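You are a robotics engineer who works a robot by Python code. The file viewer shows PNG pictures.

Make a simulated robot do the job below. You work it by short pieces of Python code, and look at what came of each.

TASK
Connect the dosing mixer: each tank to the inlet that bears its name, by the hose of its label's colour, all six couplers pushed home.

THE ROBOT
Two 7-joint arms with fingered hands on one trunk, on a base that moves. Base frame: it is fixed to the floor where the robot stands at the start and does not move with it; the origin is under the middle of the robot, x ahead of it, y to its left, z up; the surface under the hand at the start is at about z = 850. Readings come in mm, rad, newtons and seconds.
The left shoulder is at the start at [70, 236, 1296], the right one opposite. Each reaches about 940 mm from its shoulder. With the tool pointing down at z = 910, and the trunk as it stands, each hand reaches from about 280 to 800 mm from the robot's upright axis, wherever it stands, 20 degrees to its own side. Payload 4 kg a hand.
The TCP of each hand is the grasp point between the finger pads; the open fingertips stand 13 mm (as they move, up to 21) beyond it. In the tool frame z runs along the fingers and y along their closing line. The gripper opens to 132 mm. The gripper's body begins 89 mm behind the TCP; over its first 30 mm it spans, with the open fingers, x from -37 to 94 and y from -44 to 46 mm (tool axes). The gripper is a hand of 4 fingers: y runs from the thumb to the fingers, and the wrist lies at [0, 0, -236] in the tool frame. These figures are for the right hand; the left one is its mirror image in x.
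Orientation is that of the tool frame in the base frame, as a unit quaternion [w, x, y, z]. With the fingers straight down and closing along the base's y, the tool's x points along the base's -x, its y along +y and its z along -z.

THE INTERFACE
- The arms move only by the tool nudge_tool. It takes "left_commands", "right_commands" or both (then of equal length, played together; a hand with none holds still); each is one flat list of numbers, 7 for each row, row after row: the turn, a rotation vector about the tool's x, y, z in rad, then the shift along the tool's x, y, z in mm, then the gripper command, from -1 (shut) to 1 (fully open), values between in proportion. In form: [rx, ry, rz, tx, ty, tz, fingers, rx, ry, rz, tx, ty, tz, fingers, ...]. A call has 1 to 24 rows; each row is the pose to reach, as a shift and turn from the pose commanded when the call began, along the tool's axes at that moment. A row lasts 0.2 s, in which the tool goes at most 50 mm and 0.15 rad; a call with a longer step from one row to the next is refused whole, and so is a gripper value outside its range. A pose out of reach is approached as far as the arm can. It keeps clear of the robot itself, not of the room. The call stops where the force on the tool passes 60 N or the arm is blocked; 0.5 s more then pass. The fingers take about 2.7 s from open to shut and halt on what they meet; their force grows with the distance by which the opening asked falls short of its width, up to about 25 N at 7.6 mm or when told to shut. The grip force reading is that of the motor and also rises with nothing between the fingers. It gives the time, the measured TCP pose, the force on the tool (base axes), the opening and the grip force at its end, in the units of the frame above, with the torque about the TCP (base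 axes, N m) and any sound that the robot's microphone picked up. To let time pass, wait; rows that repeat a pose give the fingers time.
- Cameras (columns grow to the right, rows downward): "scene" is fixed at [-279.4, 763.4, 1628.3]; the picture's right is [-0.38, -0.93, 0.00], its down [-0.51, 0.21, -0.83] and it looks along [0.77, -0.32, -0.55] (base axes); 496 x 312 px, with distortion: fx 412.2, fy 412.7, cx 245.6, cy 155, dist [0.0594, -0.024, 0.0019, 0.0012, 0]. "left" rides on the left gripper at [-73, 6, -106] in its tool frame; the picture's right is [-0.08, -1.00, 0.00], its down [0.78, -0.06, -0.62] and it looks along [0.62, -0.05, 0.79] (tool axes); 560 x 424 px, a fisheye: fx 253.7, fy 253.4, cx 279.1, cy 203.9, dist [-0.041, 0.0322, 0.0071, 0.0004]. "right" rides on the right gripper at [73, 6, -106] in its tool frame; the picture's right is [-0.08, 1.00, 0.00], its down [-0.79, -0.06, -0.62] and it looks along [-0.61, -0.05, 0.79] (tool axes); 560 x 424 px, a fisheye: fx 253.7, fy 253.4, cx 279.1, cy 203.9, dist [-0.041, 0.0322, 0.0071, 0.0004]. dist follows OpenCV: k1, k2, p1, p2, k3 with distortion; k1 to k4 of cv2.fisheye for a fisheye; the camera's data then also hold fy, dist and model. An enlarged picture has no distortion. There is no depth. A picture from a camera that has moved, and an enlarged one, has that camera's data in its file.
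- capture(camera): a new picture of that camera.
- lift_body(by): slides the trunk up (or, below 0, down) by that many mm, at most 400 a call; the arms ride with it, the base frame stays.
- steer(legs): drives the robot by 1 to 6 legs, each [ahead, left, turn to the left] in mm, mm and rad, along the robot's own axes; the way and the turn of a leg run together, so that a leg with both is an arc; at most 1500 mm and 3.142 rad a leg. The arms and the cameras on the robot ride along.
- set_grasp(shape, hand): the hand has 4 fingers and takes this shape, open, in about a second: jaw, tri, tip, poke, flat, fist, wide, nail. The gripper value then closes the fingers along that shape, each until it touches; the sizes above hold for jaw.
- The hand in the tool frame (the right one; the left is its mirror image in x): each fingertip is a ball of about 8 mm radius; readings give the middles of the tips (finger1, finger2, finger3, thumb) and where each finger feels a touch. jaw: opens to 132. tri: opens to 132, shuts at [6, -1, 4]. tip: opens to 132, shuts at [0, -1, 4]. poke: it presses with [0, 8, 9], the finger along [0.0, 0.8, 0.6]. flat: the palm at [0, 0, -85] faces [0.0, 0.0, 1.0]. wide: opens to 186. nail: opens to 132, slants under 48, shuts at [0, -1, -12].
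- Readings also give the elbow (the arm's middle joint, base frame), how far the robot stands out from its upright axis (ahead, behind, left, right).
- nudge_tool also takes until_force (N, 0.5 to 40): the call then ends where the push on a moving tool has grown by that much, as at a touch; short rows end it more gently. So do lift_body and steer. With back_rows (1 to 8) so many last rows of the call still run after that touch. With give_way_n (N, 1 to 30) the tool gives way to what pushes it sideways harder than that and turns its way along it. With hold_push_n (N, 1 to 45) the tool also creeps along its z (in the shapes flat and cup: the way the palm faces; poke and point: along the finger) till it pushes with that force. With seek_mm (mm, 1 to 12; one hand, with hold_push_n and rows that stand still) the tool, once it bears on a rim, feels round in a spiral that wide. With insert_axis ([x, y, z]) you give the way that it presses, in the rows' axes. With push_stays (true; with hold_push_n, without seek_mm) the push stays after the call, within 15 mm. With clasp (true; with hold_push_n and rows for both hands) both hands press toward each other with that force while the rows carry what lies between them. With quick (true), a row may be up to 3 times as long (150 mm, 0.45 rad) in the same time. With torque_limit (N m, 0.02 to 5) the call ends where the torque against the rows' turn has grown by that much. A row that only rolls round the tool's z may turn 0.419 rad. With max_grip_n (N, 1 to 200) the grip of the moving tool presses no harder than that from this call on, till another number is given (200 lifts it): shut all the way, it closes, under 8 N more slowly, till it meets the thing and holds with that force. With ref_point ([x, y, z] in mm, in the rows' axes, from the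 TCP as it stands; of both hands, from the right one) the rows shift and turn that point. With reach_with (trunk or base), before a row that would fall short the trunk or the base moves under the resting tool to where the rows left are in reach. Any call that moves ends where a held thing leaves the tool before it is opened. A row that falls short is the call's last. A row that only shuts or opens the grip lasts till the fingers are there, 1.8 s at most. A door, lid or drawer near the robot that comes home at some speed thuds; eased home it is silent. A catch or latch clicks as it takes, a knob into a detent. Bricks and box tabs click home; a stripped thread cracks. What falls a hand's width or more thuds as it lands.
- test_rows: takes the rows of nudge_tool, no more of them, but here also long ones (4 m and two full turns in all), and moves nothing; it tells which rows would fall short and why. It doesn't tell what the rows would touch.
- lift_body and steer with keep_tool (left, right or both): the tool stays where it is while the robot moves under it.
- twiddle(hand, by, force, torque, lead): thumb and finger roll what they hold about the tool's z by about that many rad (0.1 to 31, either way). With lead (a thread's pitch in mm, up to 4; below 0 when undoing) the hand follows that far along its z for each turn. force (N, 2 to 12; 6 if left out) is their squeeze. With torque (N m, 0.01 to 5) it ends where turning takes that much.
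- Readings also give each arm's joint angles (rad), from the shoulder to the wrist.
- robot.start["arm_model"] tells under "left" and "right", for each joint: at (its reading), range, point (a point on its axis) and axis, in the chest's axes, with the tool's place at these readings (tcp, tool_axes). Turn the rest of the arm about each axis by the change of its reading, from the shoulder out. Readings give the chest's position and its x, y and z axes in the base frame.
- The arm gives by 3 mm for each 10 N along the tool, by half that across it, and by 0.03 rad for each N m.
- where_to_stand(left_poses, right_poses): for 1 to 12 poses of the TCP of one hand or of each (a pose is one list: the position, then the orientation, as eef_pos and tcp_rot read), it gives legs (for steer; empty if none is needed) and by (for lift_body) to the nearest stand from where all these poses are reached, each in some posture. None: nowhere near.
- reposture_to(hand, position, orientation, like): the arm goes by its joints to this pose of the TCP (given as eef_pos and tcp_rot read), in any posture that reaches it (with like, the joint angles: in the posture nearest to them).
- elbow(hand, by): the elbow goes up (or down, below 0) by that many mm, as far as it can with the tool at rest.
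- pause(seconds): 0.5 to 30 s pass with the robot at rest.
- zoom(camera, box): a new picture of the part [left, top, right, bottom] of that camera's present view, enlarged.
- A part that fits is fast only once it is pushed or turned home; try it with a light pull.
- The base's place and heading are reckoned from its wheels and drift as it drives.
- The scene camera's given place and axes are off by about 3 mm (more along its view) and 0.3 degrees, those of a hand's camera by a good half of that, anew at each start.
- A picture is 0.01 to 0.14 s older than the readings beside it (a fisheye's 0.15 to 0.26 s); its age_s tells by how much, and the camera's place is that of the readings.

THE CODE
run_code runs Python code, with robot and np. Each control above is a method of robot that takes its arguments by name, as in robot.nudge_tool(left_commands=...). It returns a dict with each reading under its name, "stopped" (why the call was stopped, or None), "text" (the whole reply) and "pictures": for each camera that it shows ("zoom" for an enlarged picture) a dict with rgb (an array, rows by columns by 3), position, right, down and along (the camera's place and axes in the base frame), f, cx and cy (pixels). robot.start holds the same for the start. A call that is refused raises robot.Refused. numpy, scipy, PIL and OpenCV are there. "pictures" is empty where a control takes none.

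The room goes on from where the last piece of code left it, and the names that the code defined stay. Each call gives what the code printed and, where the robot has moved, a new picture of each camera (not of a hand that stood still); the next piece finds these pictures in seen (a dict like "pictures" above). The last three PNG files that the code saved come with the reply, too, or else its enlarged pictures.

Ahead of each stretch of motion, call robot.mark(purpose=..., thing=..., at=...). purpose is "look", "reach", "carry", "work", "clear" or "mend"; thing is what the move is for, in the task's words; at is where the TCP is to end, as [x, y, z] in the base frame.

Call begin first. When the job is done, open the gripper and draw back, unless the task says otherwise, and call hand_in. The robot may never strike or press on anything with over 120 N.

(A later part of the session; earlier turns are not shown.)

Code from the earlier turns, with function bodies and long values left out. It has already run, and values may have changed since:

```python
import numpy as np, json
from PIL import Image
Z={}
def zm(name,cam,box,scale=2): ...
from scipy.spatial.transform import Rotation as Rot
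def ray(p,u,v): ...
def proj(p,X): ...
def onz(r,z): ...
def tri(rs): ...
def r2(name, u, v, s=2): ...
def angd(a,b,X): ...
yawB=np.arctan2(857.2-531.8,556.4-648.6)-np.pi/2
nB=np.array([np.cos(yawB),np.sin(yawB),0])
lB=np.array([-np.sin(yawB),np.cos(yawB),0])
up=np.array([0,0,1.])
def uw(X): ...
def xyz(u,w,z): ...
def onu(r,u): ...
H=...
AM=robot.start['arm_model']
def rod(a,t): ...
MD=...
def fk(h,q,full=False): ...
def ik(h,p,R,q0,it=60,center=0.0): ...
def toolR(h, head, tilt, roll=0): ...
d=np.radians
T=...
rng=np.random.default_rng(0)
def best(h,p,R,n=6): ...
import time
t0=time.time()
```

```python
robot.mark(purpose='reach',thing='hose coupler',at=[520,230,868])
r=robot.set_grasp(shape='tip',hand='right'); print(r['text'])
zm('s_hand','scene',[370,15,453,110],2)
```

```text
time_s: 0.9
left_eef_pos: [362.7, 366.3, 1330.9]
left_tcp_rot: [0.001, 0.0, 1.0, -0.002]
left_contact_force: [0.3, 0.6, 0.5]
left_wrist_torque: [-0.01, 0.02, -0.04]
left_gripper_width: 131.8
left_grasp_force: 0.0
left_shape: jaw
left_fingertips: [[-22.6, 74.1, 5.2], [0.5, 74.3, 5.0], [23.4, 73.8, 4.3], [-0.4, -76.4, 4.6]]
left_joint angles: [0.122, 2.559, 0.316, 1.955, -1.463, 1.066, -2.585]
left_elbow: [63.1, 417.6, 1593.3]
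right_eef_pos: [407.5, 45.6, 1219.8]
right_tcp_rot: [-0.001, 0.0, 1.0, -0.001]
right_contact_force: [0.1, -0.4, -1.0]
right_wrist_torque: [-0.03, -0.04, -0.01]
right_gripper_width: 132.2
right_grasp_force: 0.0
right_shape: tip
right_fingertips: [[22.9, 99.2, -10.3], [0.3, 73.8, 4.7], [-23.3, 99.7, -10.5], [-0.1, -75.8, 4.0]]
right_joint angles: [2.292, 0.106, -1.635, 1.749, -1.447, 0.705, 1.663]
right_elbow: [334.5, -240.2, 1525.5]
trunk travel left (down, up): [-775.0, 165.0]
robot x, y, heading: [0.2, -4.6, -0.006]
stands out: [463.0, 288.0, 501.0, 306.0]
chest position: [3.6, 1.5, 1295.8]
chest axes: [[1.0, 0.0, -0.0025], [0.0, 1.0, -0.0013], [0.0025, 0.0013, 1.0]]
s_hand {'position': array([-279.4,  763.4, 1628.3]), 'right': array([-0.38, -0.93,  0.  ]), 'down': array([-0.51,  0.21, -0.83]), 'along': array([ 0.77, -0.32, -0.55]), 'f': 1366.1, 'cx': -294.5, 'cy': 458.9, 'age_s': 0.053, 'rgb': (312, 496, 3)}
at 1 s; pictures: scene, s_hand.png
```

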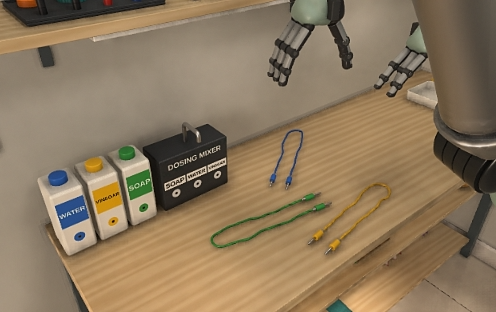

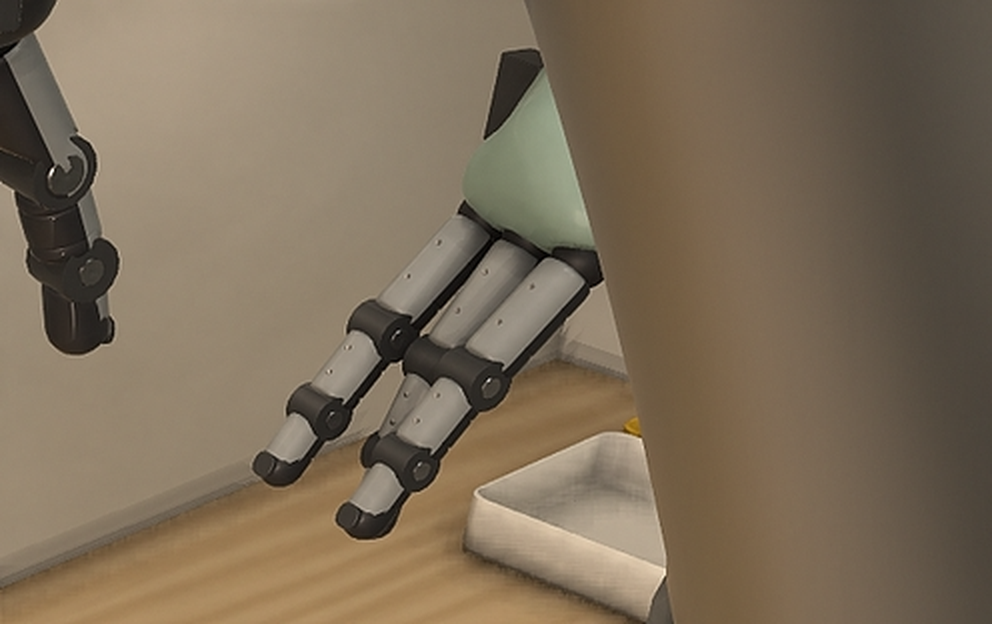

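```python
def skewB(a):
    K=np.zeros(a.shape[:-1]+(3,3));K[...,0,1]=-a[...,2];K[...,0,2]=a[...,1];K[...,1,0]=a[...,2];K[...,1,2]=-a[...,0];K[...,2,0]=-a[...,1];K[...,2,1]=a[...,0];return K
def fkB(h,q):
    m=MD[h];N=len(q);R=np.tile(np.eye(3),(N,1,1));t=np.zeros((N,3));pts=[];axs=[]
    for i in range(7):
        pts.append(R@m['pt'][i]+t);axs.append(R@m['ax'][i])
        K=skewB(m['ax'][i]);a=(q[:,i]-m['at'][i])[:,None,None]
        Ri=np.eye(3)+np.sin(a)*K+(1-np.cos(a))*(K@K);ti=m['pt'][i]-Ri@m['pt'][i]
        t=(R@ti[...,None])[...,0]+t;R=R@Ri
    return R@m['tcp']+t,R@m['R'],np.stack(pts,1),np.stack(axs,1)
def ikB(h,p,R,q0,it=50,center=0.5):
    m=MD[h];lo,hi=m['rg'].T;q=np.clip(q0,lo,hi);mid=(lo+hi)/2;half=(hi-lo)/2
    for k in range(it):
        pp,RR,pts,axs=fkB(h,q)
        e=np.c_[(p-pp)/300,Rot.from_matrix(R@RR.transpose(0,2,1)).as_rotvec()]
        J=np.concatenate([np.cross(axs,pp[:,None]-pts)/300,axs],2).transpose(0,2,1)
        Jp=J.transpose(0,2,1)@np.linalg.inv(J@J.transpose(0,2,1)+3e-4*np.eye(6))
        dq=(Jp@e[...,None])[...,0]
        if center and k<it-12:
            s=(q-mid)/half;g=-center*s**5/half; dq+=g-(Jp@J@g[...,None])[...,0]
        dq*=np.minimum(1,0.4/(np.abs(dq).max(1)+1e-9))[:,None]
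        q=np.clip(q+dq,lo,hi)
    pp,RR,_,_=fkB(h,q);err=np.linalg.norm(p-pp,axis=1)+300*Rot.from_matrix(R@RR.transpose(0,2,1)).magnitude()
    return q,err,np.minimum(q-lo,hi-q).min(1)
seedsR=np.array([[1.2,0.1,-1.3,1,-.9,-.8,.5],[1.1,.8,-1.5,1.8,-.9,0,-.8],[1,0,.4,.5,.2,-1.8,2.1],[.7,.2,0,1.3,0,-1.4,-1.5],[1.3,.3,-1.5,1.2,-1,-1.2,2.3],[1.0,.3,1.0,1.2,.8,-1.2,-2.0]])
def evalstands(h,stands,keys,tilt=35):
    ps=[];Rs=[];qs=[]
    for (ub,wb,hb,zc) in stands:
        Rb=rod(up,d(hb))
        for k in keys:
            u,w,z,hd=T[k]
            p=Rb.T@np.array([u-ub,w-wb,z-zc])-[3.6,3,0];R=Rb.T@toolR(h,d(hd),d(tilt),d(2 if k[0] in 'gby' else 8))
            for s in seedsR: ps.append(p);Rs.append(R);qs.append(s)
    q,e,mg=ikB(h,np.array(ps),np.array(Rs),np.array(qs))
    sc=np.where(e<2,mg,-np.minimum(e/100,9)).reshape(len(stands),len(keys),-1)
    return sc.max(2),q.reshape(len(stands),len(keys),-1,7)[np.arange(len(stands))[:,None],np.arange(len(keys))[None],sc.argmax(2)]
keys=list(T);t0=time.time()
st=[(0,wb,hb,1296) for hb in (0,15,30,45) for wb in (100,200,300,400,500,600)]
sc,q=evalstands('right',st,keys);print(keys)
np.set_printoptions(linewidth=200)
for s,x in zip(st,sc):print(s,x)
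sc,q=evalstands('left',st,keys);print('left')
for s,x in zip(st,sc):print(s,x)
print(time.time()-t0)
```

```text
['g2', 'g1', 'b1', 'b2', 'y2', 'y1', 'Tb', 'Ty', 'Tg', 'Ms', 'Mw', 'Mv']
(0, 100, 0, 1296) [-0.22 -1.06 -0.63 -0.21  0.58  0.58 -7.64 -6.11 -4.46 -2.37 -2.71  0.09]
(0, 200, 0, 1296) [-0.78 -0.61 -0.46  0.22  0.57  0.53 -5.81 -4.15 -2.35 -0.96  0.2   0.42]
(0, 300, 0, 1296) [-0.7  -0.65 -0.52 -0.05  0.54  0.51 -3.8  -2.16 -1.06  0.3   0.5   0.62]
(0, 400, 0, 1296) [-0.33 -0.73 -0.71 -0.35  0.49  0.5  -2.12 -0.28  0.3   0.58  0.63  0.67]
(0, 500, 0, 1296) [ 0.09 -0.11 -1.07 -0.76  0.42  0.42  0.06  0.35  0.58  0.65  0.68  0.72]
(0, 600, 0, 1296) [ 0.17  0.11 -1.6  -1.37  0.34  0.31  0.4   0.61  0.65  0.7   0.73  0.76]
(0, 100, 15, 1296) [-0.95  0.    0.27  0.34  0.59  0.44 -4.98 -3.64 -2.19 -0.12  0.32  0.54]
(0, 200, 15, 1296) [-0.45  0.02  0.16  0.27  0.49  0.34 -3.37 -1.92 -0.66  0.42  0.55  0.53]
(0, 300, 15, 1296) [-0.72  0.    0.1   0.08  0.48  0.33 -1.63  0.06  0.42  0.52  0.54  0.58]
(0, 400, 15, 1296) [-0.59 -0.69 -0.3  -0.43  0.55  0.42  0.16  0.47  0.52  0.56  0.61  0.67]
(0, 500, 15, 1296) [ 0.02 -0.14 -0.6  -0.24  0.61  0.59  0.52  0.52  0.56  0.63  0.69  0.76]
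(0, 600, 15, 1296) [ 0.25  0.16 -1.26 -1.05  0.51  0.75  0.53  0.57  0.63  0.72  0.78  0.83]
(0, 100, 30, 1296) [ 0.    0.02  0.44  0.43  0.39  0.26 -2.24 -1.08 -0.24  0.53  0.5   0.56]
(0, 200, 30, 1296) [ 0.    0.01  0.35  0.38  0.32  0.19 -0.93 -0.08  0.53  0.53  0.58  0.59]
(0, 300, 30, 1296) [-0.33  0.    0.15  0.32  0.34  0.22  0.23  0.58  0.53  0.6   0.58  0.59]
(0, 400, 30, 1296) [ 0.03 -0.5  -0.52 -0.07  0.45  0.35  0.58  0.54  0.6   0.55  0.63  0.72]
(0, 500, 30, 1296) [ 0.26  0.02 -0.2  -0.06  0.63  0.55  0.56  0.6   0.55  0.68  0.72  0.74]
(0, 600, 30, 1296) [ 0.2   0.18 -1.12 -0.89  0.65  0.61  0.59  0.56  0.68  0.73  0.77  0.85]
(0, 100, 45, 1296) [ 0.    0.03  0.45  0.44  0.24  0.13 -1.09 -0.26  0.64  0.62  0.62  0.59]
(0, 200, 45, 1296) [ 0.    0.01  0.35  0.33  0.22  0.11 -0.1   0.62  0.62  0.61  0.59  0.58]
(0, 300, 45, 1296) [ 0.12 -0.07  0.3   0.37  0.29  0.2   0.58  0.62  0.61  0.58  0.56  0.6 ]
(0, 400, 45, 1296) [-0.21 -0.28  0.04  0.28  0.45  0.37  0.61  0.6   0.58  0.62  0.58  0.58]
(0, 500, 45, 1296) [ 0.12  0.12 -0.12  0.38  0.62  0.64  0.59  0.58  0.62  0.58  0.59  0.65]
(0, 600, 45, 1296) [ 0.28  0.27 -0.71 -0.55  0.27  0.18  0.59  0.62  0.58  0.61  0.62  0.58]
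left
(0, 100, 0, 1296) [ 0.56  0.57 -1.26 -1.22  0.06  0.06  0.59  0.79  0.78  0.75  0.72  0.68]
(0, 200, 0, 1296) [ 0.55  0.58 -2.25 -2.42 -1.43 -0.91  0.79  0.78  0.75  0.71  0.67  0.63]
(0, 300, 0, 1296) [ 0.24  0.38 -3.45 -3.72 -0.92 -1.31  0.77  0.74  0.71  0.65  0.62  0.49]
(0, 400, 0, 1296) [-1.53  0.01 -4.75 -5.02 -2.24 -2.76  0.74  0.7   0.65  0.59  0.4   0.18]
(0, 500, 0, 1296) [-2.67 -2.01 -5.94 -6.16 -6.44 -4.97  0.69  0.65  0.59  0.31  0.07 -2.71]
(0, 600, 0, 1296) [-4.49 -3.96 -7.08 -7.33 -5.67 -6.57  0.64  0.55  0.31 -0.91 -2.21 -2.99]
(0, 100, 15, 1296) [ 0.33  0.5  -3.33 -3.42 -1.38 -1.88 -0.27  0.49  0.7   0.73  0.64  0.52]
(0, 200, 15, 1296) [ 0.06  0.25 -4.51 -4.65 -0.87 -1.51  0.51  0.74  0.73  0.59  0.46  0.3 ]
(0, 300, 15, 1296) [-1.74 -0.71 -5.71 -5.86 -2.54 -1.84  0.76  0.71  0.59  0.39  0.22  0.02]
(0, 400, 15, 1296) [-4.22 -3.71 -6.81 -6.96 -3.13 -3.06  0.69  0.56  0.39  0.14 -0.93 -3.86]
(0, 500, 15, 1296) [-5.61 -5.56 -7.81 -7.96 -6.22 -4.54  0.53  0.36  0.14 -1.81 -4.52 -5.95]
(0, 600, 15, 1296) [-6.44 -5.54 -8.91 -9.   -8.9  -6.18  0.32  0.09 -1.9  -4.65 -8.12 -7.26]
(0, 100, 30, 1296) [-1.33  0.04 -5.54 -5.37 -0.61 -1.21 -0.97 -0.54 -0.24  0.04  0.02 -0.64]
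(0, 200, 30, 1296) [-3.08 -1.66 -6.51 -6.28 -2.05 -1.15 -0.47 -0.18  0.04 -0.09 -1.08 -1.93]
(0, 300, 30, 1296) [-4.89 -2.69 -7.49 -7.18 -2.96 -2.54 -0.22  0.05 -0.1  -1.53 -3.27 -3.95]
(0, 400, 30, 1296) [-6.37 -5.65 -8.4  -8.25 -4.54 -4.27  0.04 -0.3  -1.55 -3.56 -4.24 -4.86]
(0, 500, 30, 1296) [-7.86 -5.59 -9.   -9.   -5.63 -4.98 -0.53 -1.76 -3.57 -4.52 -5.23 -5.87]
(0, 600, 30, 1296) [-8.87 -7.02 -9.   -9.   -8.44 -6.55 -1.94 -3.72 -4.47 -5.24 -6.32 -6.71]
(0, 100, 45, 1296) [-3.38 -2.18 -6.83 -6.66 -2.07 -0.79 -1.83 -1.39 -1.68 -2.22 -3.4  -4.82]
(0, 200, 45, 1296) [-5.48 -5.25 -7.61 -7.35 -2.89 -2.58 -1.37 -1.73 -2.23 -2.82 -4.62 -4.77]
(0, 300, 45, 1296) [-6.9  -4.03 -8.1  -7.92 -4.45 -3.89 -1.8  -2.29 -2.95 -4.87 -4.45 -4.08]
(0, 400, 45, 1296) [-7.94 -6.94 -8.79 -9.   -5.7  -5.35 -2.31 -3.86 -4.87 -5.15 -4.41 -5.21]
(0, 500, 45, 1296) [-9.   -8.25 -9.   -9.   -6.21 -6.61 -4.78 -4.84 -4.66 -4.83 -5.61 -7.24]
(0, 600, 45, 1296) [-9.   -9.   -9.   -9.   -8.64 -8.36 -4.8  -4.68 -4.76 -6.06 -7.03 -8.07]
4.605451822280884
at 1 s; pictures: none, as the robot has not moved
```

```python
st=[(-1,-4.5,-16.2,z) for z in (1296,1220)]+[(0,wb,hb,1296) for hb in (-16,-30) for wb in (100,200)]
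sc,q=evalstands('left',st,keys);print(keys)
for s,x in zip(st,sc):print(s,x)
print(q[0])
st=[(0,wb,hb,z) for z in (1296,1230) for hb in (30,35,40) for wb in (280,320,350)]
sc,q=evalstands('right',st,keys)
for s,x in zip(st,sc):print(s,x)
zm('l_base','left',[270,70,410,210],2)
zm('r_base','right',[190,0,330,60],2)
```

```text
['g2', 'g1', 'b1', 'b2', 'y2', 'y1', 'Tb', 'Ty', 'Tg', 'Ms', 'Mw', 'Mv']
(-1, -4.5, -16.2, 1296) [ 0.65  0.68  0.11  0.    0.04  0.07 -0.33  0.75  0.9   0.88  0.84  0.79]
(-1, -4.5, -16.2, 1220) [ 0.55  0.56  0.   -0.57  0.04  0.09  0.34  0.64  0.69  0.68  0.64  0.6 ]
(0, 100, -16, 1296) [ 0.7   0.72 -0.46 -0.15  0.1   0.15  0.87  0.9   0.88  0.82  0.76  0.7 ]
(0, 200, -16, 1296) [ 0.74  0.75 -0.97 -0.79  0.11  0.12  0.9   0.87  0.82  0.73  0.67  0.61]
(0, 100, -30, 1296) [0.7  0.55 0.   0.   0.07 0.12 0.88 0.82 0.83 0.8  0.74 0.72]
(0, 200, -30, 1296) [ 0.76  0.63 -0.31 -0.08  0.11  0.16  0.82  0.84  0.8   0.72  0.72  0.63]
[[ 1.3   1.06 -1.73  1.64 -0.81  0.34 -0.84]
 [ 1.24  1.17 -1.7   1.82 -0.79  0.25 -0.81]
 [ 1.06  0.05 -0.34  0.36 -0.09 -1.9   1.08]
 [ 1.08  0.02 -0.03  0.26 -0.94 -2.    1.91]
 [ 1.79  0.26 -2.53  1.95 -1.23  0.13 -2.74]
 [ 1.78  0.22 -2.5   2.08 -1.22  0.11 -2.57]
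 [ 0.82  0.78  1.25  0.49 -0.01 -1.24 -2.57]
 [ 1.13  1.32 -1.54  0.79 -0.59  0.4   0.02]
 [ 1.13  1.4  -1.52  1.16 -0.57  0.15  0.18]
 [ 1.16  1.37 -1.52  1.41 -0.59 -0.09  0.32]
 [ 1.18  1.31 -1.52  1.52 -0.62 -0.23  0.42]
 [ 1.2   1.22 -1.52  1.59 -0.68 -0.36  0.53]]
(0, 280, 30, 1296) [-0.21  0.    0.2   0.34  0.33  0.21 -0.11  0.52  0.51  0.59  0.59  0.57]
(0, 320, 30, 1296) [-0.47  0.    0.09  0.26  0.36  0.24  0.35  0.58  0.55  0.6   0.56  0.62]
(0, 350, 30, 1296) [-0.59 -0.06  0.02  0.16  0.39  0.28  0.47  0.51  0.57  0.59  0.57  0.66]
(0, 280, 35, 1296) [-0.16  0.    0.27  0.32  0.3   0.19  0.34  0.59  0.57  0.6   0.59  0.58]
(0, 320, 35, 1296) [-0.23  0.    0.15  0.29  0.33  0.23  0.51  0.52  0.61  0.6   0.56  0.65]
(0, 350, 35, 1296) [ 0.02 -0.06  0.19  0.21  0.37  0.27  0.62  0.56  0.61  0.59  0.58  0.68]
(0, 280, 40, 1296) [0.   0.   0.33 0.26 0.28 0.18 0.52 0.54 0.61 0.6  0.58 0.61]
(0, 320, 40, 1296) [0.06 0.   0.2  0.24 0.32 0.22 0.61 0.59 0.59 0.59 0.56 0.64]
(0, 350, 40, 1296) [ 0.12 -0.18  0.11  0.24  0.36  0.27  0.54  0.61  0.61  0.58  0.61  0.63]
(0, 280, 30, 1230) [-0.24  0.    0.12  0.23  0.21  0.08  0.2   0.51  0.51  0.47  0.45  0.44]
(0, 320, 30, 1230) [-0.47  0.    0.    0.14  0.24  0.11  0.38  0.45  0.51  0.45  0.44  0.44]
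(0, 350, 30, 1230) [-0.72 -0.32 -0.51  0.03  0.27  0.15  0.48  0.49  0.48  0.45  0.44  0.47]
(0, 280, 35, 1230) [-0.2   0.    0.16  0.15  0.18  0.05  0.39  0.47  0.5   0.44  0.43  0.42]
(0, 320, 35, 1230) [-0.72 -0.51  0.02  0.12  0.22  0.11  0.53  0.52  0.46  0.43  0.42  0.44]
(0, 350, 35, 1230) [-1.2  -0.99 -0.31  0.05  0.25  0.14  0.46  0.51  0.45  0.43  0.42  0.48]
(0, 280, 40, 1230) [-0.67 -0.55  0.18  0.05  0.16  0.04  0.55  0.52  0.45  0.41  0.41  0.4 ]
(0, 320, 40, 1230) [-1.4  -1.28  0.04  0.    0.2   0.1   0.49  0.5   0.43  0.41  0.41  0.46]
(0, 350, 40, 1230) [-1.79 -2.03 -0.18  0.49  0.24  0.16  0.54  0.46  0.42  0.41  0.4   0.53]
l_base {'position': array([ 435.8,  371.3, 1436. ]), 'right': array([ 0.08, -1.  ,  0.  ]), 'down': array([-0.79, -0.06,  0.62]), 'along': array([-0.61, -0.05, -0.79]), 'f': 812.3, 'cx': 33.3, 'cy': 538.0, 'age_s': 0.185, 'rgb': (560, 560, 3)}
r_base {'position': array([ 333.4,   52.6, 1327.1]), 'right': array([ 0.08,  1.  , -0.  ]), 'down': array([ 0.79, -0.06,  0.62]), 'along': array([ 0.61, -0.05, -0.79]), 'f': 738.6, 'cx': 361.5, 'cy': 933.2, 'age_s': 0.217, 'rgb': (560, 560, 3)}
at 1 s; pictures: l_base.png, r_base.png
```

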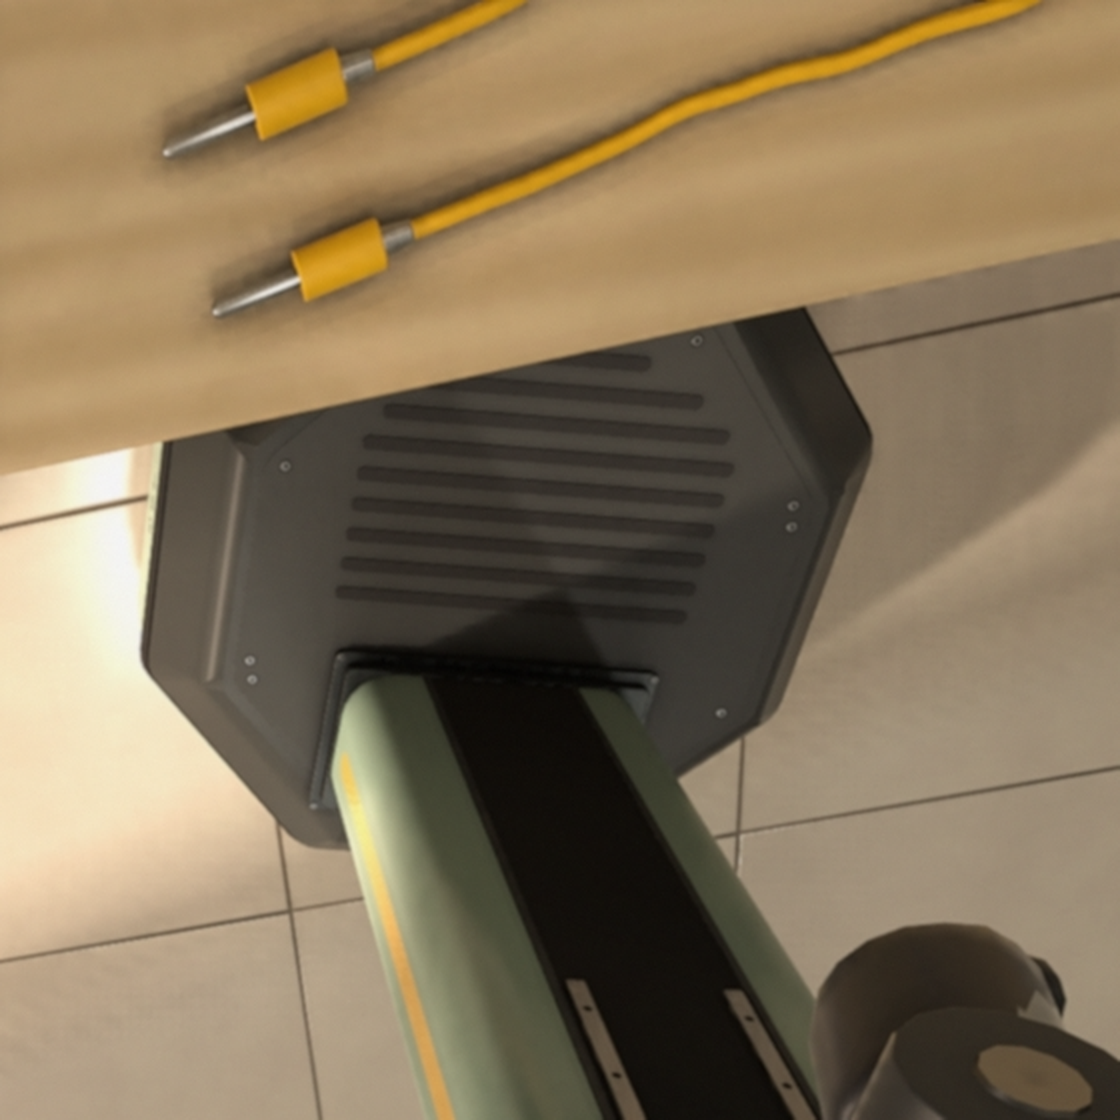

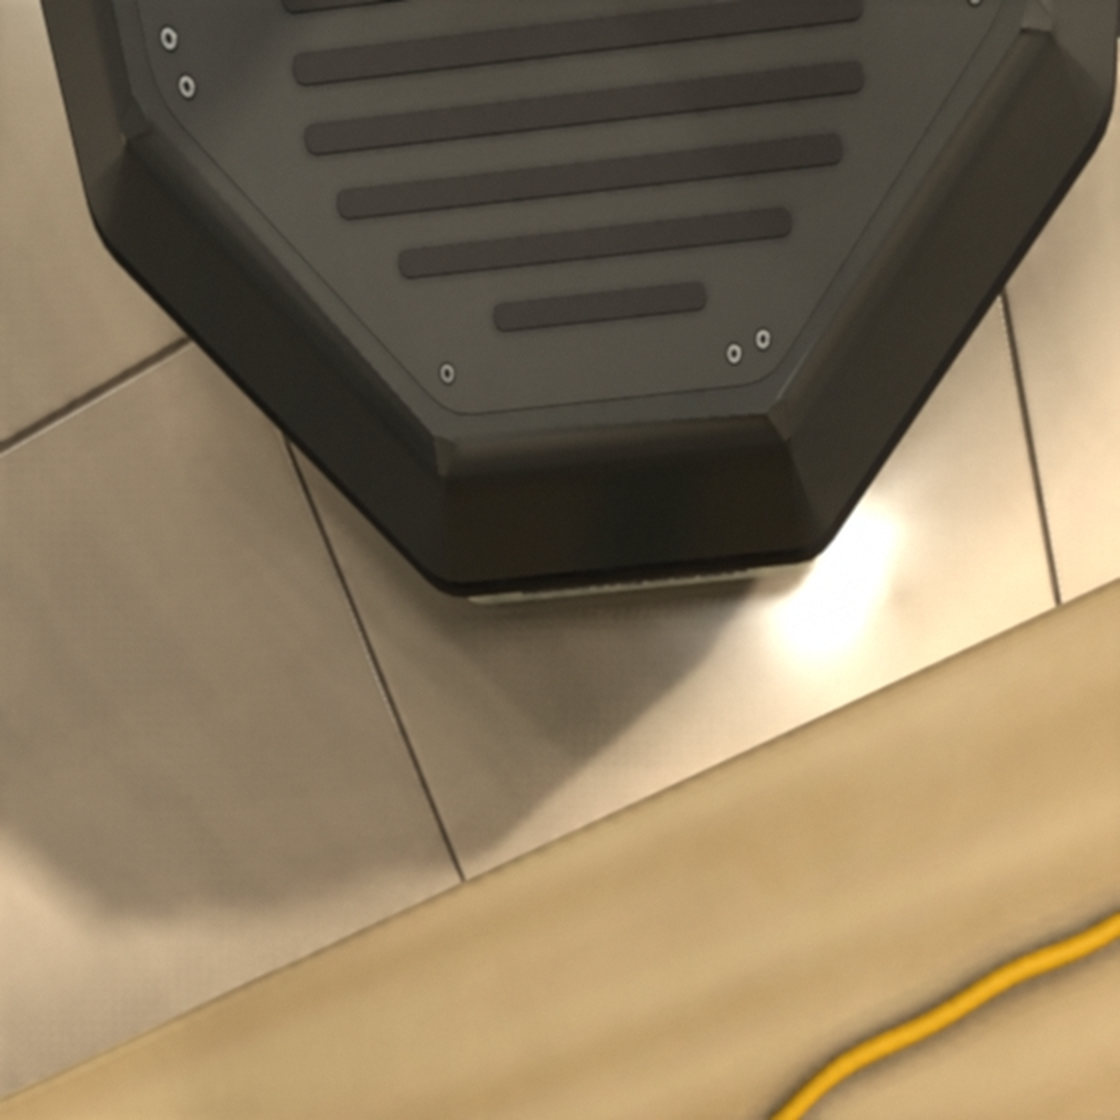

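```python
from scipy.interpolate import CubicSpline, PchipInterpolator
from scipy.spatial.transform import Slerp
S=dict(r)
def upd(r):
    global S
    for k,v in r.items():
        if k!='pictures': S[k]=v
    return r
def q2R(q): return Rot.from_quat([q[1],q[2],q[3],q[0]]).as_matrix()
def R2q(R): x=Rot.from_matrix(R).as_quat(); return [float(x[3]),float(x[0]),float(x[1]),float(x[2])]
def pose(h): return np.array(S[h+'_eef_pos'],float),q2R(S[h+'_tcp_rot'])
def show(r,h):
    upd(r)
    print('t',r['time_s'],'stopped',r['stopped'],'| pos',r[h+'_eef_pos'],'uw',uw(np.array(r[h+'_eef_pos'])),'F',r[h+'_contact_force'],'T',r[h+'_wrist_torque'],'w',r[h+'_gripper_width'],'gf',r[h+'_grasp_force'])
    print('  tips',r[h+'_fingertips'],'q',r[h+'_joint angles'],'elbow',r[h+'_elbow'],'chest',r['chest position'])
    known=('time_s','left_eef','left_tcp','left_contact','left_wrist','left_gripper','left_grasp','left_shape','left_fingertips','left_joint','left_elbow','right_eef','right_tcp','right_contact','right_wrist','right_gripper','right_grasp','right_shape','right_fingertips','right_joint','right_elbow','trunk travel','robot x','stands out','chest ')
    for l in r['text'].split('\n'):
        if not l.startswith(known): print('  >>',l)
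def gval(w): return float(np.clip(2*w/132-1,-1,1))
def mkrows(h,wps,grip,step=35,rstep=0.11,nmin=2,ease=True,start=None):
    # wps: list of (pos,R); smooth curve through them; grip: value or function of 0..1
    p0,R0=start if start is not None else pose(h)
    P=np.array([p0]+[w[0] for w in wps]);Rs=Rot.from_matrix([R0]+[w[1] for w in wps])
    seg=np.maximum(np.linalg.norm(np.diff(P,axis=0),axis=1)/step,(Rs[1:]*Rs[:-1].inv()).magnitude()/rstep)+1e-6
    s=np.r_[0,np.cumsum(seg)]
    f=PchipInterpolator(s,P) if len(P)>2 else (lambda x:P[0]+(P[1]-P[0])*np.array(x)[:,None]/s[-1])
    ss=np.linspace(0,s[-1],400);PP=f(ss);RR=Slerp(s,Rs)(ss)
    c=np.r_[0,np.cumsum(np.maximum(np.linalg.norm(np.diff(PP,axis=0),axis=1)/step,(RR[1:]*RR[:-1].inv()).magnitude()/rstep)+1e-9)]
    L=c[-1]
    n=max(nmin,int(np.ceil(L+(2 if ease and L>1.5 else 0))))
    v=np.ones(n)
    if ease and n>=4: v[0]=v[-1]=0.35;v[1]=v[-2]=0.75
    t=np.interp(np.cumsum(v)/v.sum()*L,c,ss);t=np.clip(t,0,s[-1])
    PP=f(t);RR=Slerp(s,Rs)(t).as_matrix();rows=[]
    for i in range(n):
        g=grip((i+1)/n) if callable(grip) else grip
        rows+=list(Rot.from_matrix(R0.T@RR[i]).as_rotvec())+list(R0.T@(PP[i]-p0))+[g]
    return [float(x) for x in rows]
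def go(h,wps,grip,step=35,rstep=0.11,nmin=2,ease=True,hold=0,**kw):
    rows=mkrows(h,wps,grip,step,rstep,nmin,ease); rows+=rows[-7:]*hold
    r=robot.nudge_tool(**{h+'_commands':rows},**kw); show(r,h); return r
def tst(h,wps,grip=0,**kw):
    rows=mkrows(h,wps,grip,**kw); r=robot.test_rows(**{h+'_commands':rows}); print(len(rows)//7,'rows:',r['text']); return r
def chestT(): return np.array(S['chest position']),np.array(S['chest axes']).T
def ikw(h,p,R,q0,center=0.5):
    c,A=chestT(); return ik(h,A.T@(p-c),A.T@R,q0,60,center)
tip=np.array([520.4,197.8,864.8]);rear=np.array([512.6,263.3,864.8]);a=(tip-rear)/np.linalg.norm(tip-rear)
hd=np.arctan2(a[1],a[0]);Rg=toolR('left',hd,d(35),d(1.5));pinch=tip-a*49;pg=pinch-Rg[:,2]*4.5
pre=pg+up*100-a*15
qq,e,mg=ikw('left',pre,Rg,[1.0,0.9,-1.3,1.7,-0.8,0.1,-0.9]);print(np.degrees(hd),pre,qq,e,mg)
c,A=chestT();q0=np.array(S['left_joint angles'])
for s in np.linspace(0,1,9):
    p,R,pts,_=fk('left',q0+(qq-q0)*s,True);print((A@p+c).round(),(A@pts[3]+c).round(),(A@R)[:,2])
tst('left',[(pre,Rg)])
```

```text
-83.2089718133932 [512.62 263.93 968.48] [ 1.48  1.18 -1.65  1.75 -1.03  0.42 -0.8 ] 1.4001168686382724e-13 0.4399755471046145
[ 360.  363. 1333.] [  64.  418. 1593.] [ 0.01 -0.   -1.  ]
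[ 359.  428. 1311.] [  27.  472. 1549.] [ 0.12 -0.15 -0.98]
[ 363.  471. 1266.] [   7.  516. 1492.] [ 0.2  -0.29 -0.94]
[ 377.  485. 1206.] [   7.  551. 1431.] [ 0.25 -0.41 -0.88]
[ 403.  471. 1142.] [  27.  573. 1372.] [ 0.26 -0.51 -0.82]
[ 435.  431. 1084.] [  65.  583. 1323.] [ 0.24 -0.59 -0.77]
[ 467.  374. 1036.] [ 116.  581. 1289.] [ 0.18 -0.64 -0.75]
[493. 314. 998.] [ 173.  568. 1274.] [ 0.11 -0.63 -0.77]
[513. 264. 968.] [ 231.  545. 1279.] [ 0.05 -0.57 -0.82]
19 rows: every row is in reach
left fingertips at the last pose, as now bent (base frame): [[437.0, 270.0, 954.0], [439.0, 251.0, 967.0], [442.0, 232.0, 981.0], [588.0, 269.0, 965.0]]
at 1 s; pictures: scene
```

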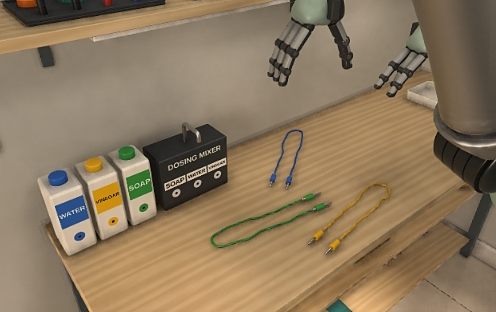

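```python
robot.mark(purpose='reach',thing='green hose, first coupler',at=pg.round().tolist())
upd(robot.set_grasp(shape='tip',hand='left'))
pre=pg+up*70-a*10
r=go('left',[(pre,Rg)],gval(34),step=38,rstep=0.12)
```

```text
t 6.2 stopped None | pos [513.5, 257.5, 939.1] uw [564.25 107.76 939.1 ] F [0.0, -0.5, 0.1] T [-0.01, 0.0, 0.02] w 34.0 gf 0.0
  tips [[-23.2, 103.1, -11.6], [0.0, 24.9, 5.2], [23.0, 102.6, -12.4], [0.4, -25.4, 2.7]] q [-1.051, 2.178, 0.485, 1.81, -0.38, 0.525, -0.546] elbow [266.2, 511.1, 1376.0] chest [4.4, 3.3, 1295.0]
  >> left joints allow a turn about the tool's z of: [2.793, -3.491]
at 6 s; pictures: scene, left
```

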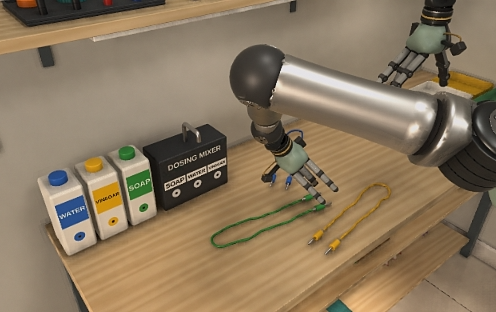

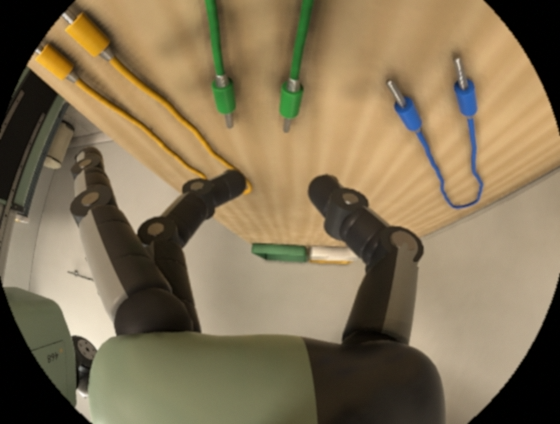

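```python
z=zm('l_g','left',[205,50,325,170],2)
for X in (tip,tip-a*28,tip-a*56,rear): print((proj(z,X)+.5)*2-.5)
def portpose(h,port,gap,tilt=35,roll=8,L=49):
    R=toolR(h,yawB,d(tilt),d(roll)); return port-nB*(gap+L)-R[:,2]*4.5,R
Tg=np.array([602.6,694.4,904.]);Ms=np.array([629.5,598.9,904.2]);Mw=np.array([648.6,531.8,904.]);Ty=np.array([579.7,776.,903.9]);Tb=np.array([556.4,857.2,904.])
Mv=onu(r2('s_mixer',804,176),Mw@nB);print(Mv,uw(Mv))
tst('left',[portpose('left',Tg,30),portpose('left',Tg,-28)])
tst('left',[portpose('left',Ms,30),portpose('left',Ms,-28)])
```

```text
l_g {'position': array([495.2, 376.5, 983.9]), 'right': array([ 0.98,  0.18, -0.07]), 'down': array([ 0.12, -0.28,  0.95]), 'along': array([ 0.15, -0.94, -0.29]), 'f': 939.1, 'cx': 344.9, 'cy': 686.6, 'age_s': 0.171, 'rgb': (560, 560, 3)}
[702.12 822.02]
[721.23 656.02]
[746.98 432.35]
[758.44 332.78]
[667.25 465.98 906.83] [769.01 266.43 906.83]
20 rows: every row is in reach
left fingertips at the last pose, as now bent (base frame): [[581.0, 584.0, 920.0], [587.0, 666.0, 908.0], [616.0, 598.0, 946.0], [571.0, 714.0, 903.0]]
20 rows: every row is in reach
left fingertips at the last pose, as now bent (base frame): [[608.0, 488.0, 920.0], [614.0, 570.0, 908.0], [643.0, 502.0, 946.0], [599.0, 619.0, 903.0]]
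at 6 s; pictures: scene, l_g.png
```

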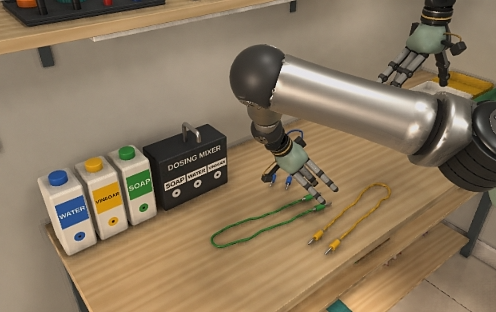

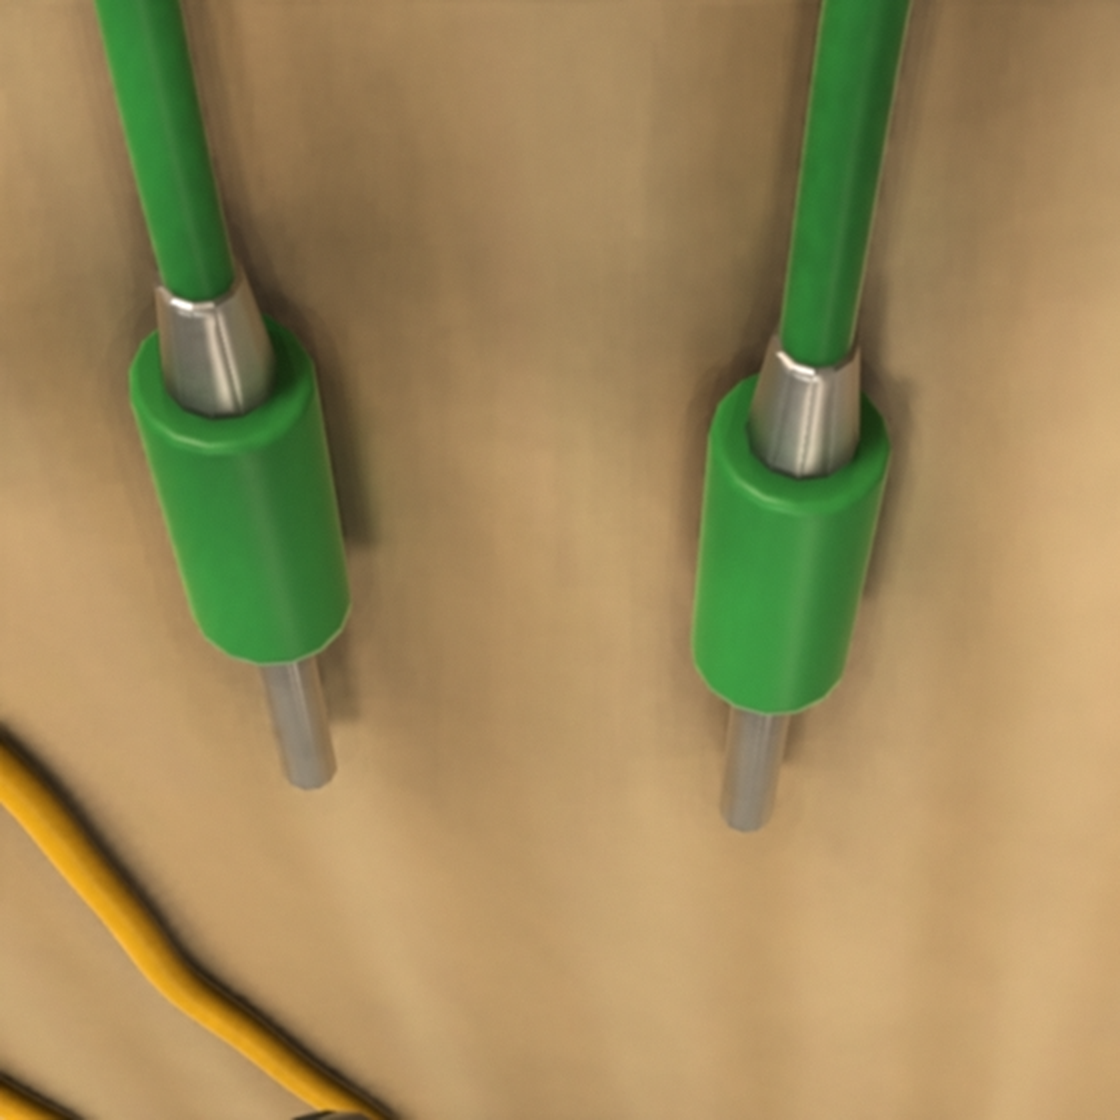

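```python
from PIL import ImageDraw
def draw(name,pts=(),circ=(),s=2,out=None):
    z=Z[name];im=Image.fromarray(z['rgb']);im=im.resize((im.width*s,im.height*s),Image.LANCZOS);D=ImageDraw.Draw(im)
    for X in pts:
        u,v=(proj(z,X)+.5)*s-.5;D.line([u-6,v,u+6,v],fill='red');D.line([u,v-6,u,v+6],fill='red')
    for X,rad in circ:
        v=X-z['position'];v/=np.linalg.norm(v);e1=np.cross(v,z['right']);e1/=np.linalg.norm(e1);e2=np.cross(v,e1)
        D.line([tuple((proj(z,X+rad*(np.cos(t)*e1+np.sin(t)*e2))+.5)*s-.5) for t in np.linspace(0,2*np.pi,50)],fill='cyan')
    im.save((out or name)+'.png')
z=zm('l_t','left',[205,120,355,270],2)
p,R=pose('left');tp=[p+R@np.array(t) for t in S['left_fingertips']]
draw('l_t',tp,[(t,8) for t in tp])
print(R.T@(z['position']-p),R.T@z['along'],R.T@z['right'])
```

```text
l_t {'position': array([495.2, 376.5, 983.9]), 'right': array([ 0.98,  0.18, -0.07]), 'down': array([ 0.12, -0.28,  0.95]), 'along': array([ 0.15, -0.94, -0.29]), 'f': 877.3, 'cx': 276.3, 'cy': 315.1, 'age_s': 0.171, 'rgb': (560, 560, 3)}
[ -73.03    5.97 -105.52] [ 0.62 -0.05  0.79] [-0.08 -1.   -0.  ]
at 6 s; pictures: l_t.png
```

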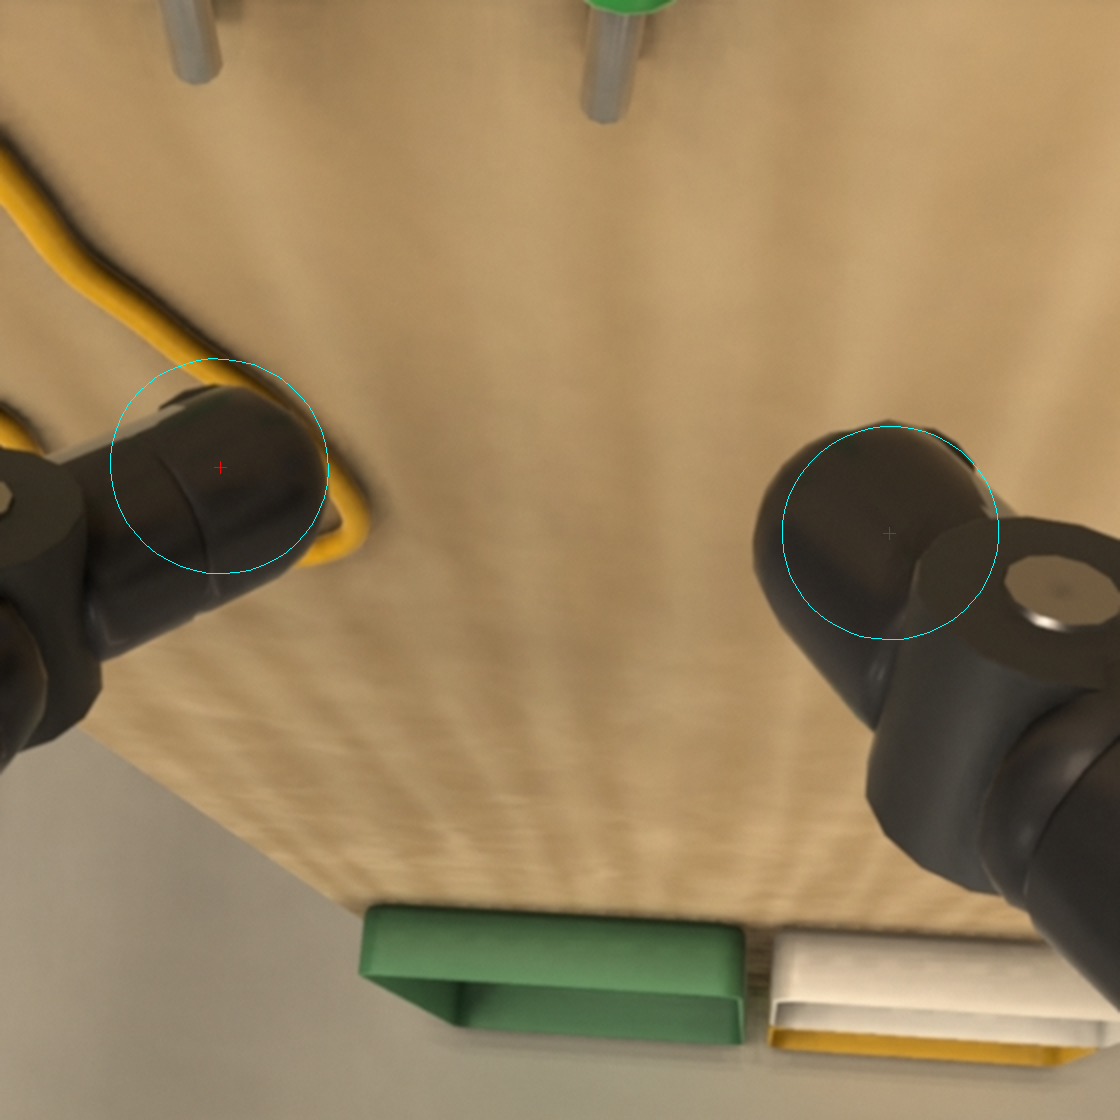

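```python
pts=[onz(r2('l_g',*q),864.5) for q in [(819,345),(799,443),(771,655),(747,812)]]
for x in pts:print(x)
print('dia',angd(r2('l_g',708,435),r2('l_g',890,450),pts[1]))
a=pts[3]-pts[1];a/=np.linalg.norm(a);hd=np.arctan2(a[1],a[0]);print(np.degrees(hd))
pinch=pts[1]+a*7.5;Rg=toolR('left',hd,d(35),d(1.0));pg=pinch-Rg[:,2]*4.0;print(pg)
r=go('left',[(pg+up*14,Rg)],gval(34),step=25)
z=zm('l_g2','left',[225,120,335,230],2)
draw('l_g2',pts)
```

```text
[517.44 263.06 864.5 ]
[518.22 253.08 864.5 ]
[521.74 226.67 864.5 ]
[524.85 200.64 864.5 ]
dia 15.060770950309696
-82.79100457269259
[518.93 247.92 867.78]
t 7.7 stopped None | pos [520.4, 248.6, 882.5] uw [568.46  97.32 882.5 ] F [-0.4, 0.4, -0.3] T [-0.01, 0.0, -0.01] w 34.0 gf 0.1
  tips [[-23.2, 103.1, -11.6], [0.0, 24.9, 5.2], [23.0, 102.6, -12.4], [0.4, -25.4, 2.7]] q [-1.155, 2.349, 0.314, 1.735, -0.052, 0.475, -0.435] elbow [311.5, 474.3, 1371.5] chest [5.0, 1.4, 1295.3]
  >> left joints allow a turn about the tool's z of: [2.618, -3.316]
l_g2 {'position': array([498.3, 369.2, 927.2]), 'right': array([ 0.98,  0.19, -0.06]), 'down': array([ 0.11, -0.28,  0.95]), 'along': array([ 0.17, -0.94, -0.3 ]), 'f': 1215.4, 'cx': 275.2, 'cy': 429.8, 'age_s': 0.16, 'rgb': (560, 560, 3)}
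at 8 s; pictures: scene, left, l_g2.png
```

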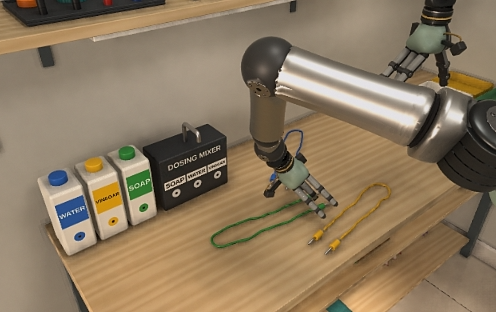

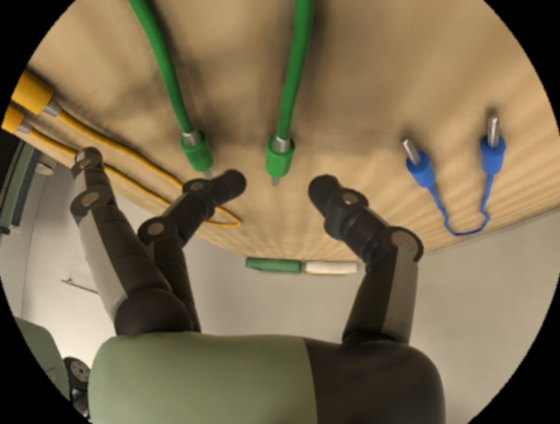

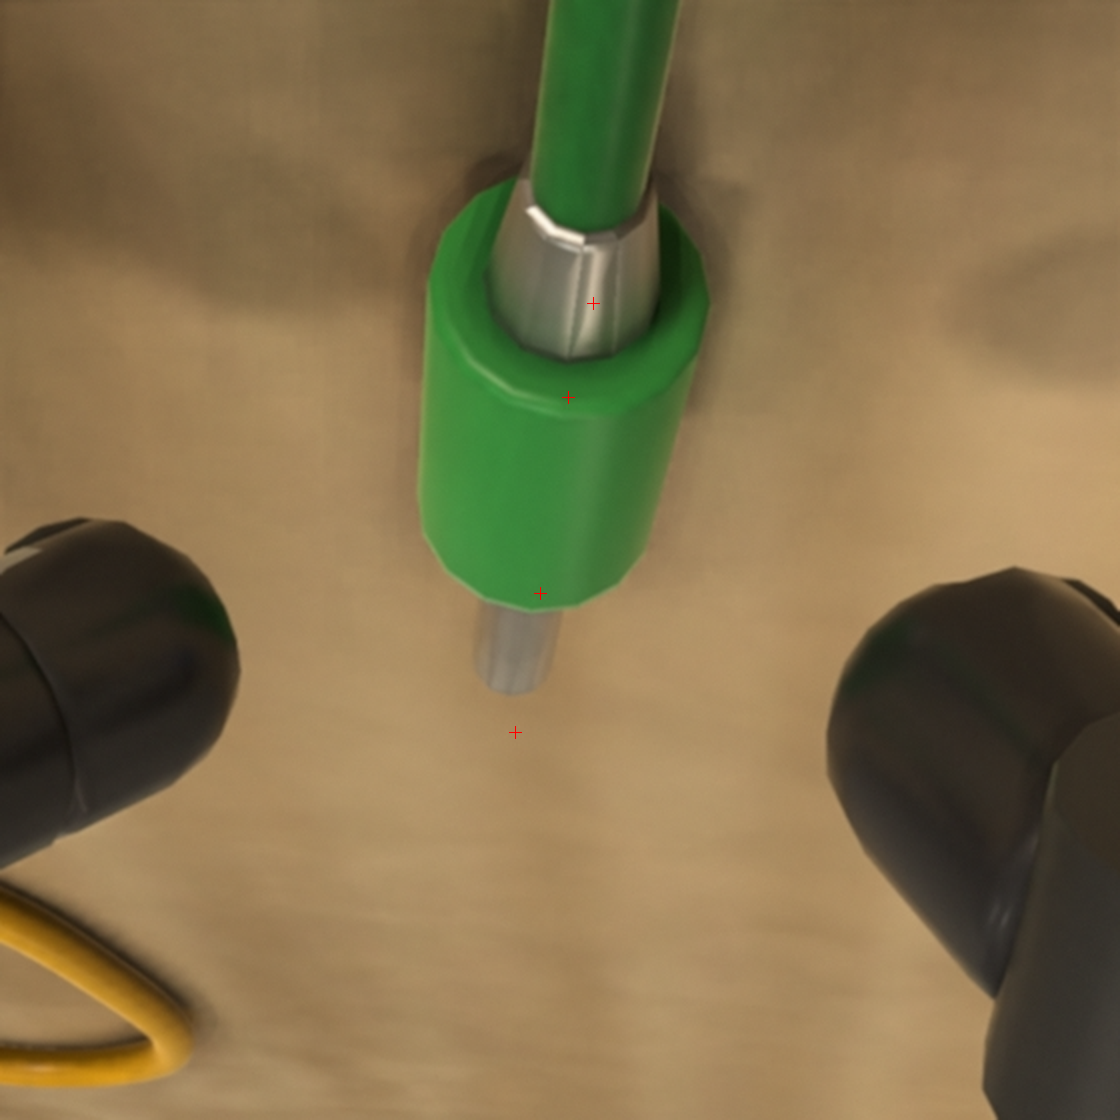

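```python
A1=[(819,345),(799,443),(771,655),(747,808)];A2=[(590,180),(569,282),(537,500),(513,660)]
pts=[]
for q1,q2 in zip(A1,A2):
    X,e=tri([r2('l_g',*q1),r2('l_g2',*q2)]);pts.append(X);print(X,e)
print(np.linalg.norm(np.diff(pts,axis=0),axis=1))
print('dia',angd(r2('l_g',708,435),r2('l_g',890,450),pts[1]),angd(r2('l_g2',428,272),r2('l_g2',709,295),pts[1]),'pin',angd(r2('l_g2',474,650),r2('l_g2',553,660),pts[3]))
print(S['robot x, y, heading'],S['chest axes'])
p,R=pose('left');print(Rot.from_matrix(R@Rg.T).as_rotvec())
# compare with the scene rays
for q,X in zip([(565,414),(786,333)],[pts[0],pts[3]]):
    print(tri([r2('s_gb',*q),(X,up)]))
zm('s_h','scene',[260,150,343,215],2)
draw('s_h',[p+R@np.array(t) for t in S['left_fingertips']]+pts)
```

```text
[520.46 245.27 845.83] [0.5, 0.5]
[521.4  234.01 846.08] [0.4, 0.4]
[524.96 205.62 847.75] [0.5, 0.5]
[527.62 181.53 850.98] [0.4, 0.4]
[11.31 28.66 24.45]
dia 17.38214363743299 17.961851442707797 pin 6.6771301170880974
[0.2, -4.6, -0.006] [[1.0, 0.0, -0.0036], [0.0, 1.0, -0.0014], [0.0036, 0.0014, 1.0]]
[0. 0. 0.]
(array([523.25, 249.68, 853.44]), [5.2, 5.2])
(array([529.96, 184.83, 854.07]), [4.0, 4.0])
s_h {'position': array([-279.4,  763.4, 1628.3]), 'right': array([-0.38, -0.93,  0.  ]), 'down': array([-0.51,  0.21, -0.83]), 'along': array([ 0.77, -0.32, -0.55]), 'f': 1982.1, 'cx': -19.9, 'cy': 24.0, 'age_s': 0.062, 'rgb': (312, 496, 3)}
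at 8 s; pictures: s_h.png
```

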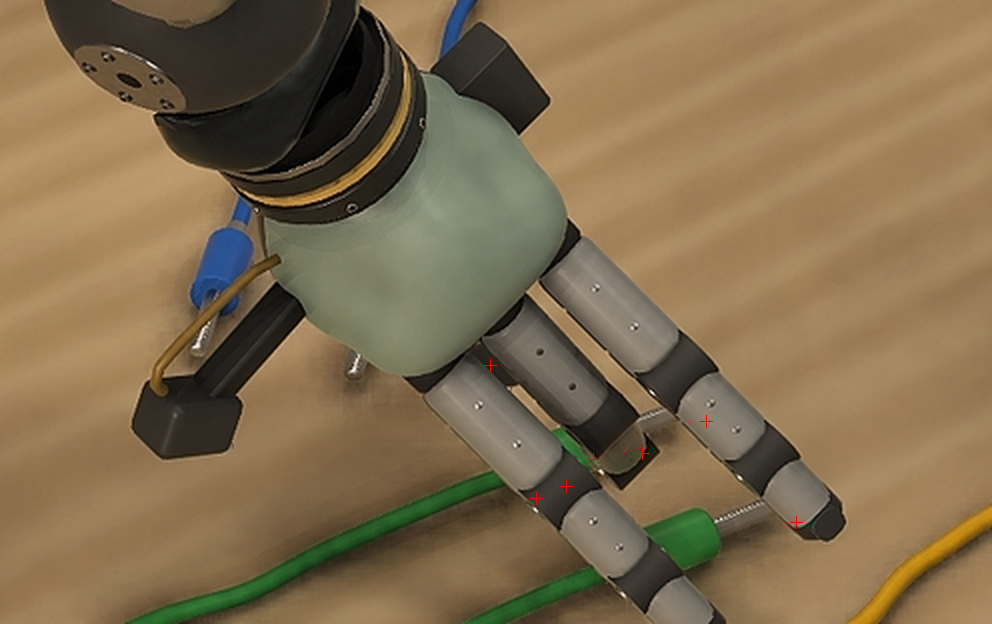

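```python
zm('l_t2','left',[205,140,375,290],2)
zm('l_b2','left',[385,100,525,245],2)
z=zm('l_g3','left',[225,120,335,230],2)
print(np.abs(Z['l_g3']['rgb'].astype(float)-Z['l_g2']['rgb']).mean())
```

```text
l_t2 {'position': array([498.3, 369.2, 927.2]), 'right': array([ 0.98,  0.19, -0.06]), 'down': array([ 0.11, -0.28,  0.95]), 'along': array([ 0.17, -0.94, -0.3 ]), 'f': 763.1, 'cx': 240.7, 'cy': 240.5, 'age_s': 0.16, 'rgb': (560, 560, 3)}
l_b2 {'position': array([498.3, 369.2, 927.2]), 'right': array([ 0.98,  0.19, -0.06]), 'down': array([ 0.11, -0.28,  0.95]), 'along': array([ 0.17, -0.94, -0.3 ]), 'f': 486.9, 'cx': -218.8, 'cy': 384.0, 'age_s': 0.16, 'rgb': (560, 560, 3)}
l_g3 {'position': array([498.3, 369.2, 927.2]), 'right': array([ 0.98,  0.19, -0.06]), 'down': array([ 0.11, -0.28,  0.95]), 'along': array([ 0.17, -0.94, -0.3 ]), 'f': 1215.4, 'cx': 275.2, 'cy': 429.8, 'age_s': 0.16, 'rgb': (560, 560, 3)}
1.4387308673469388
at 8 s; pictures: l_t2.png, l_b2.png, l_g3.png
```

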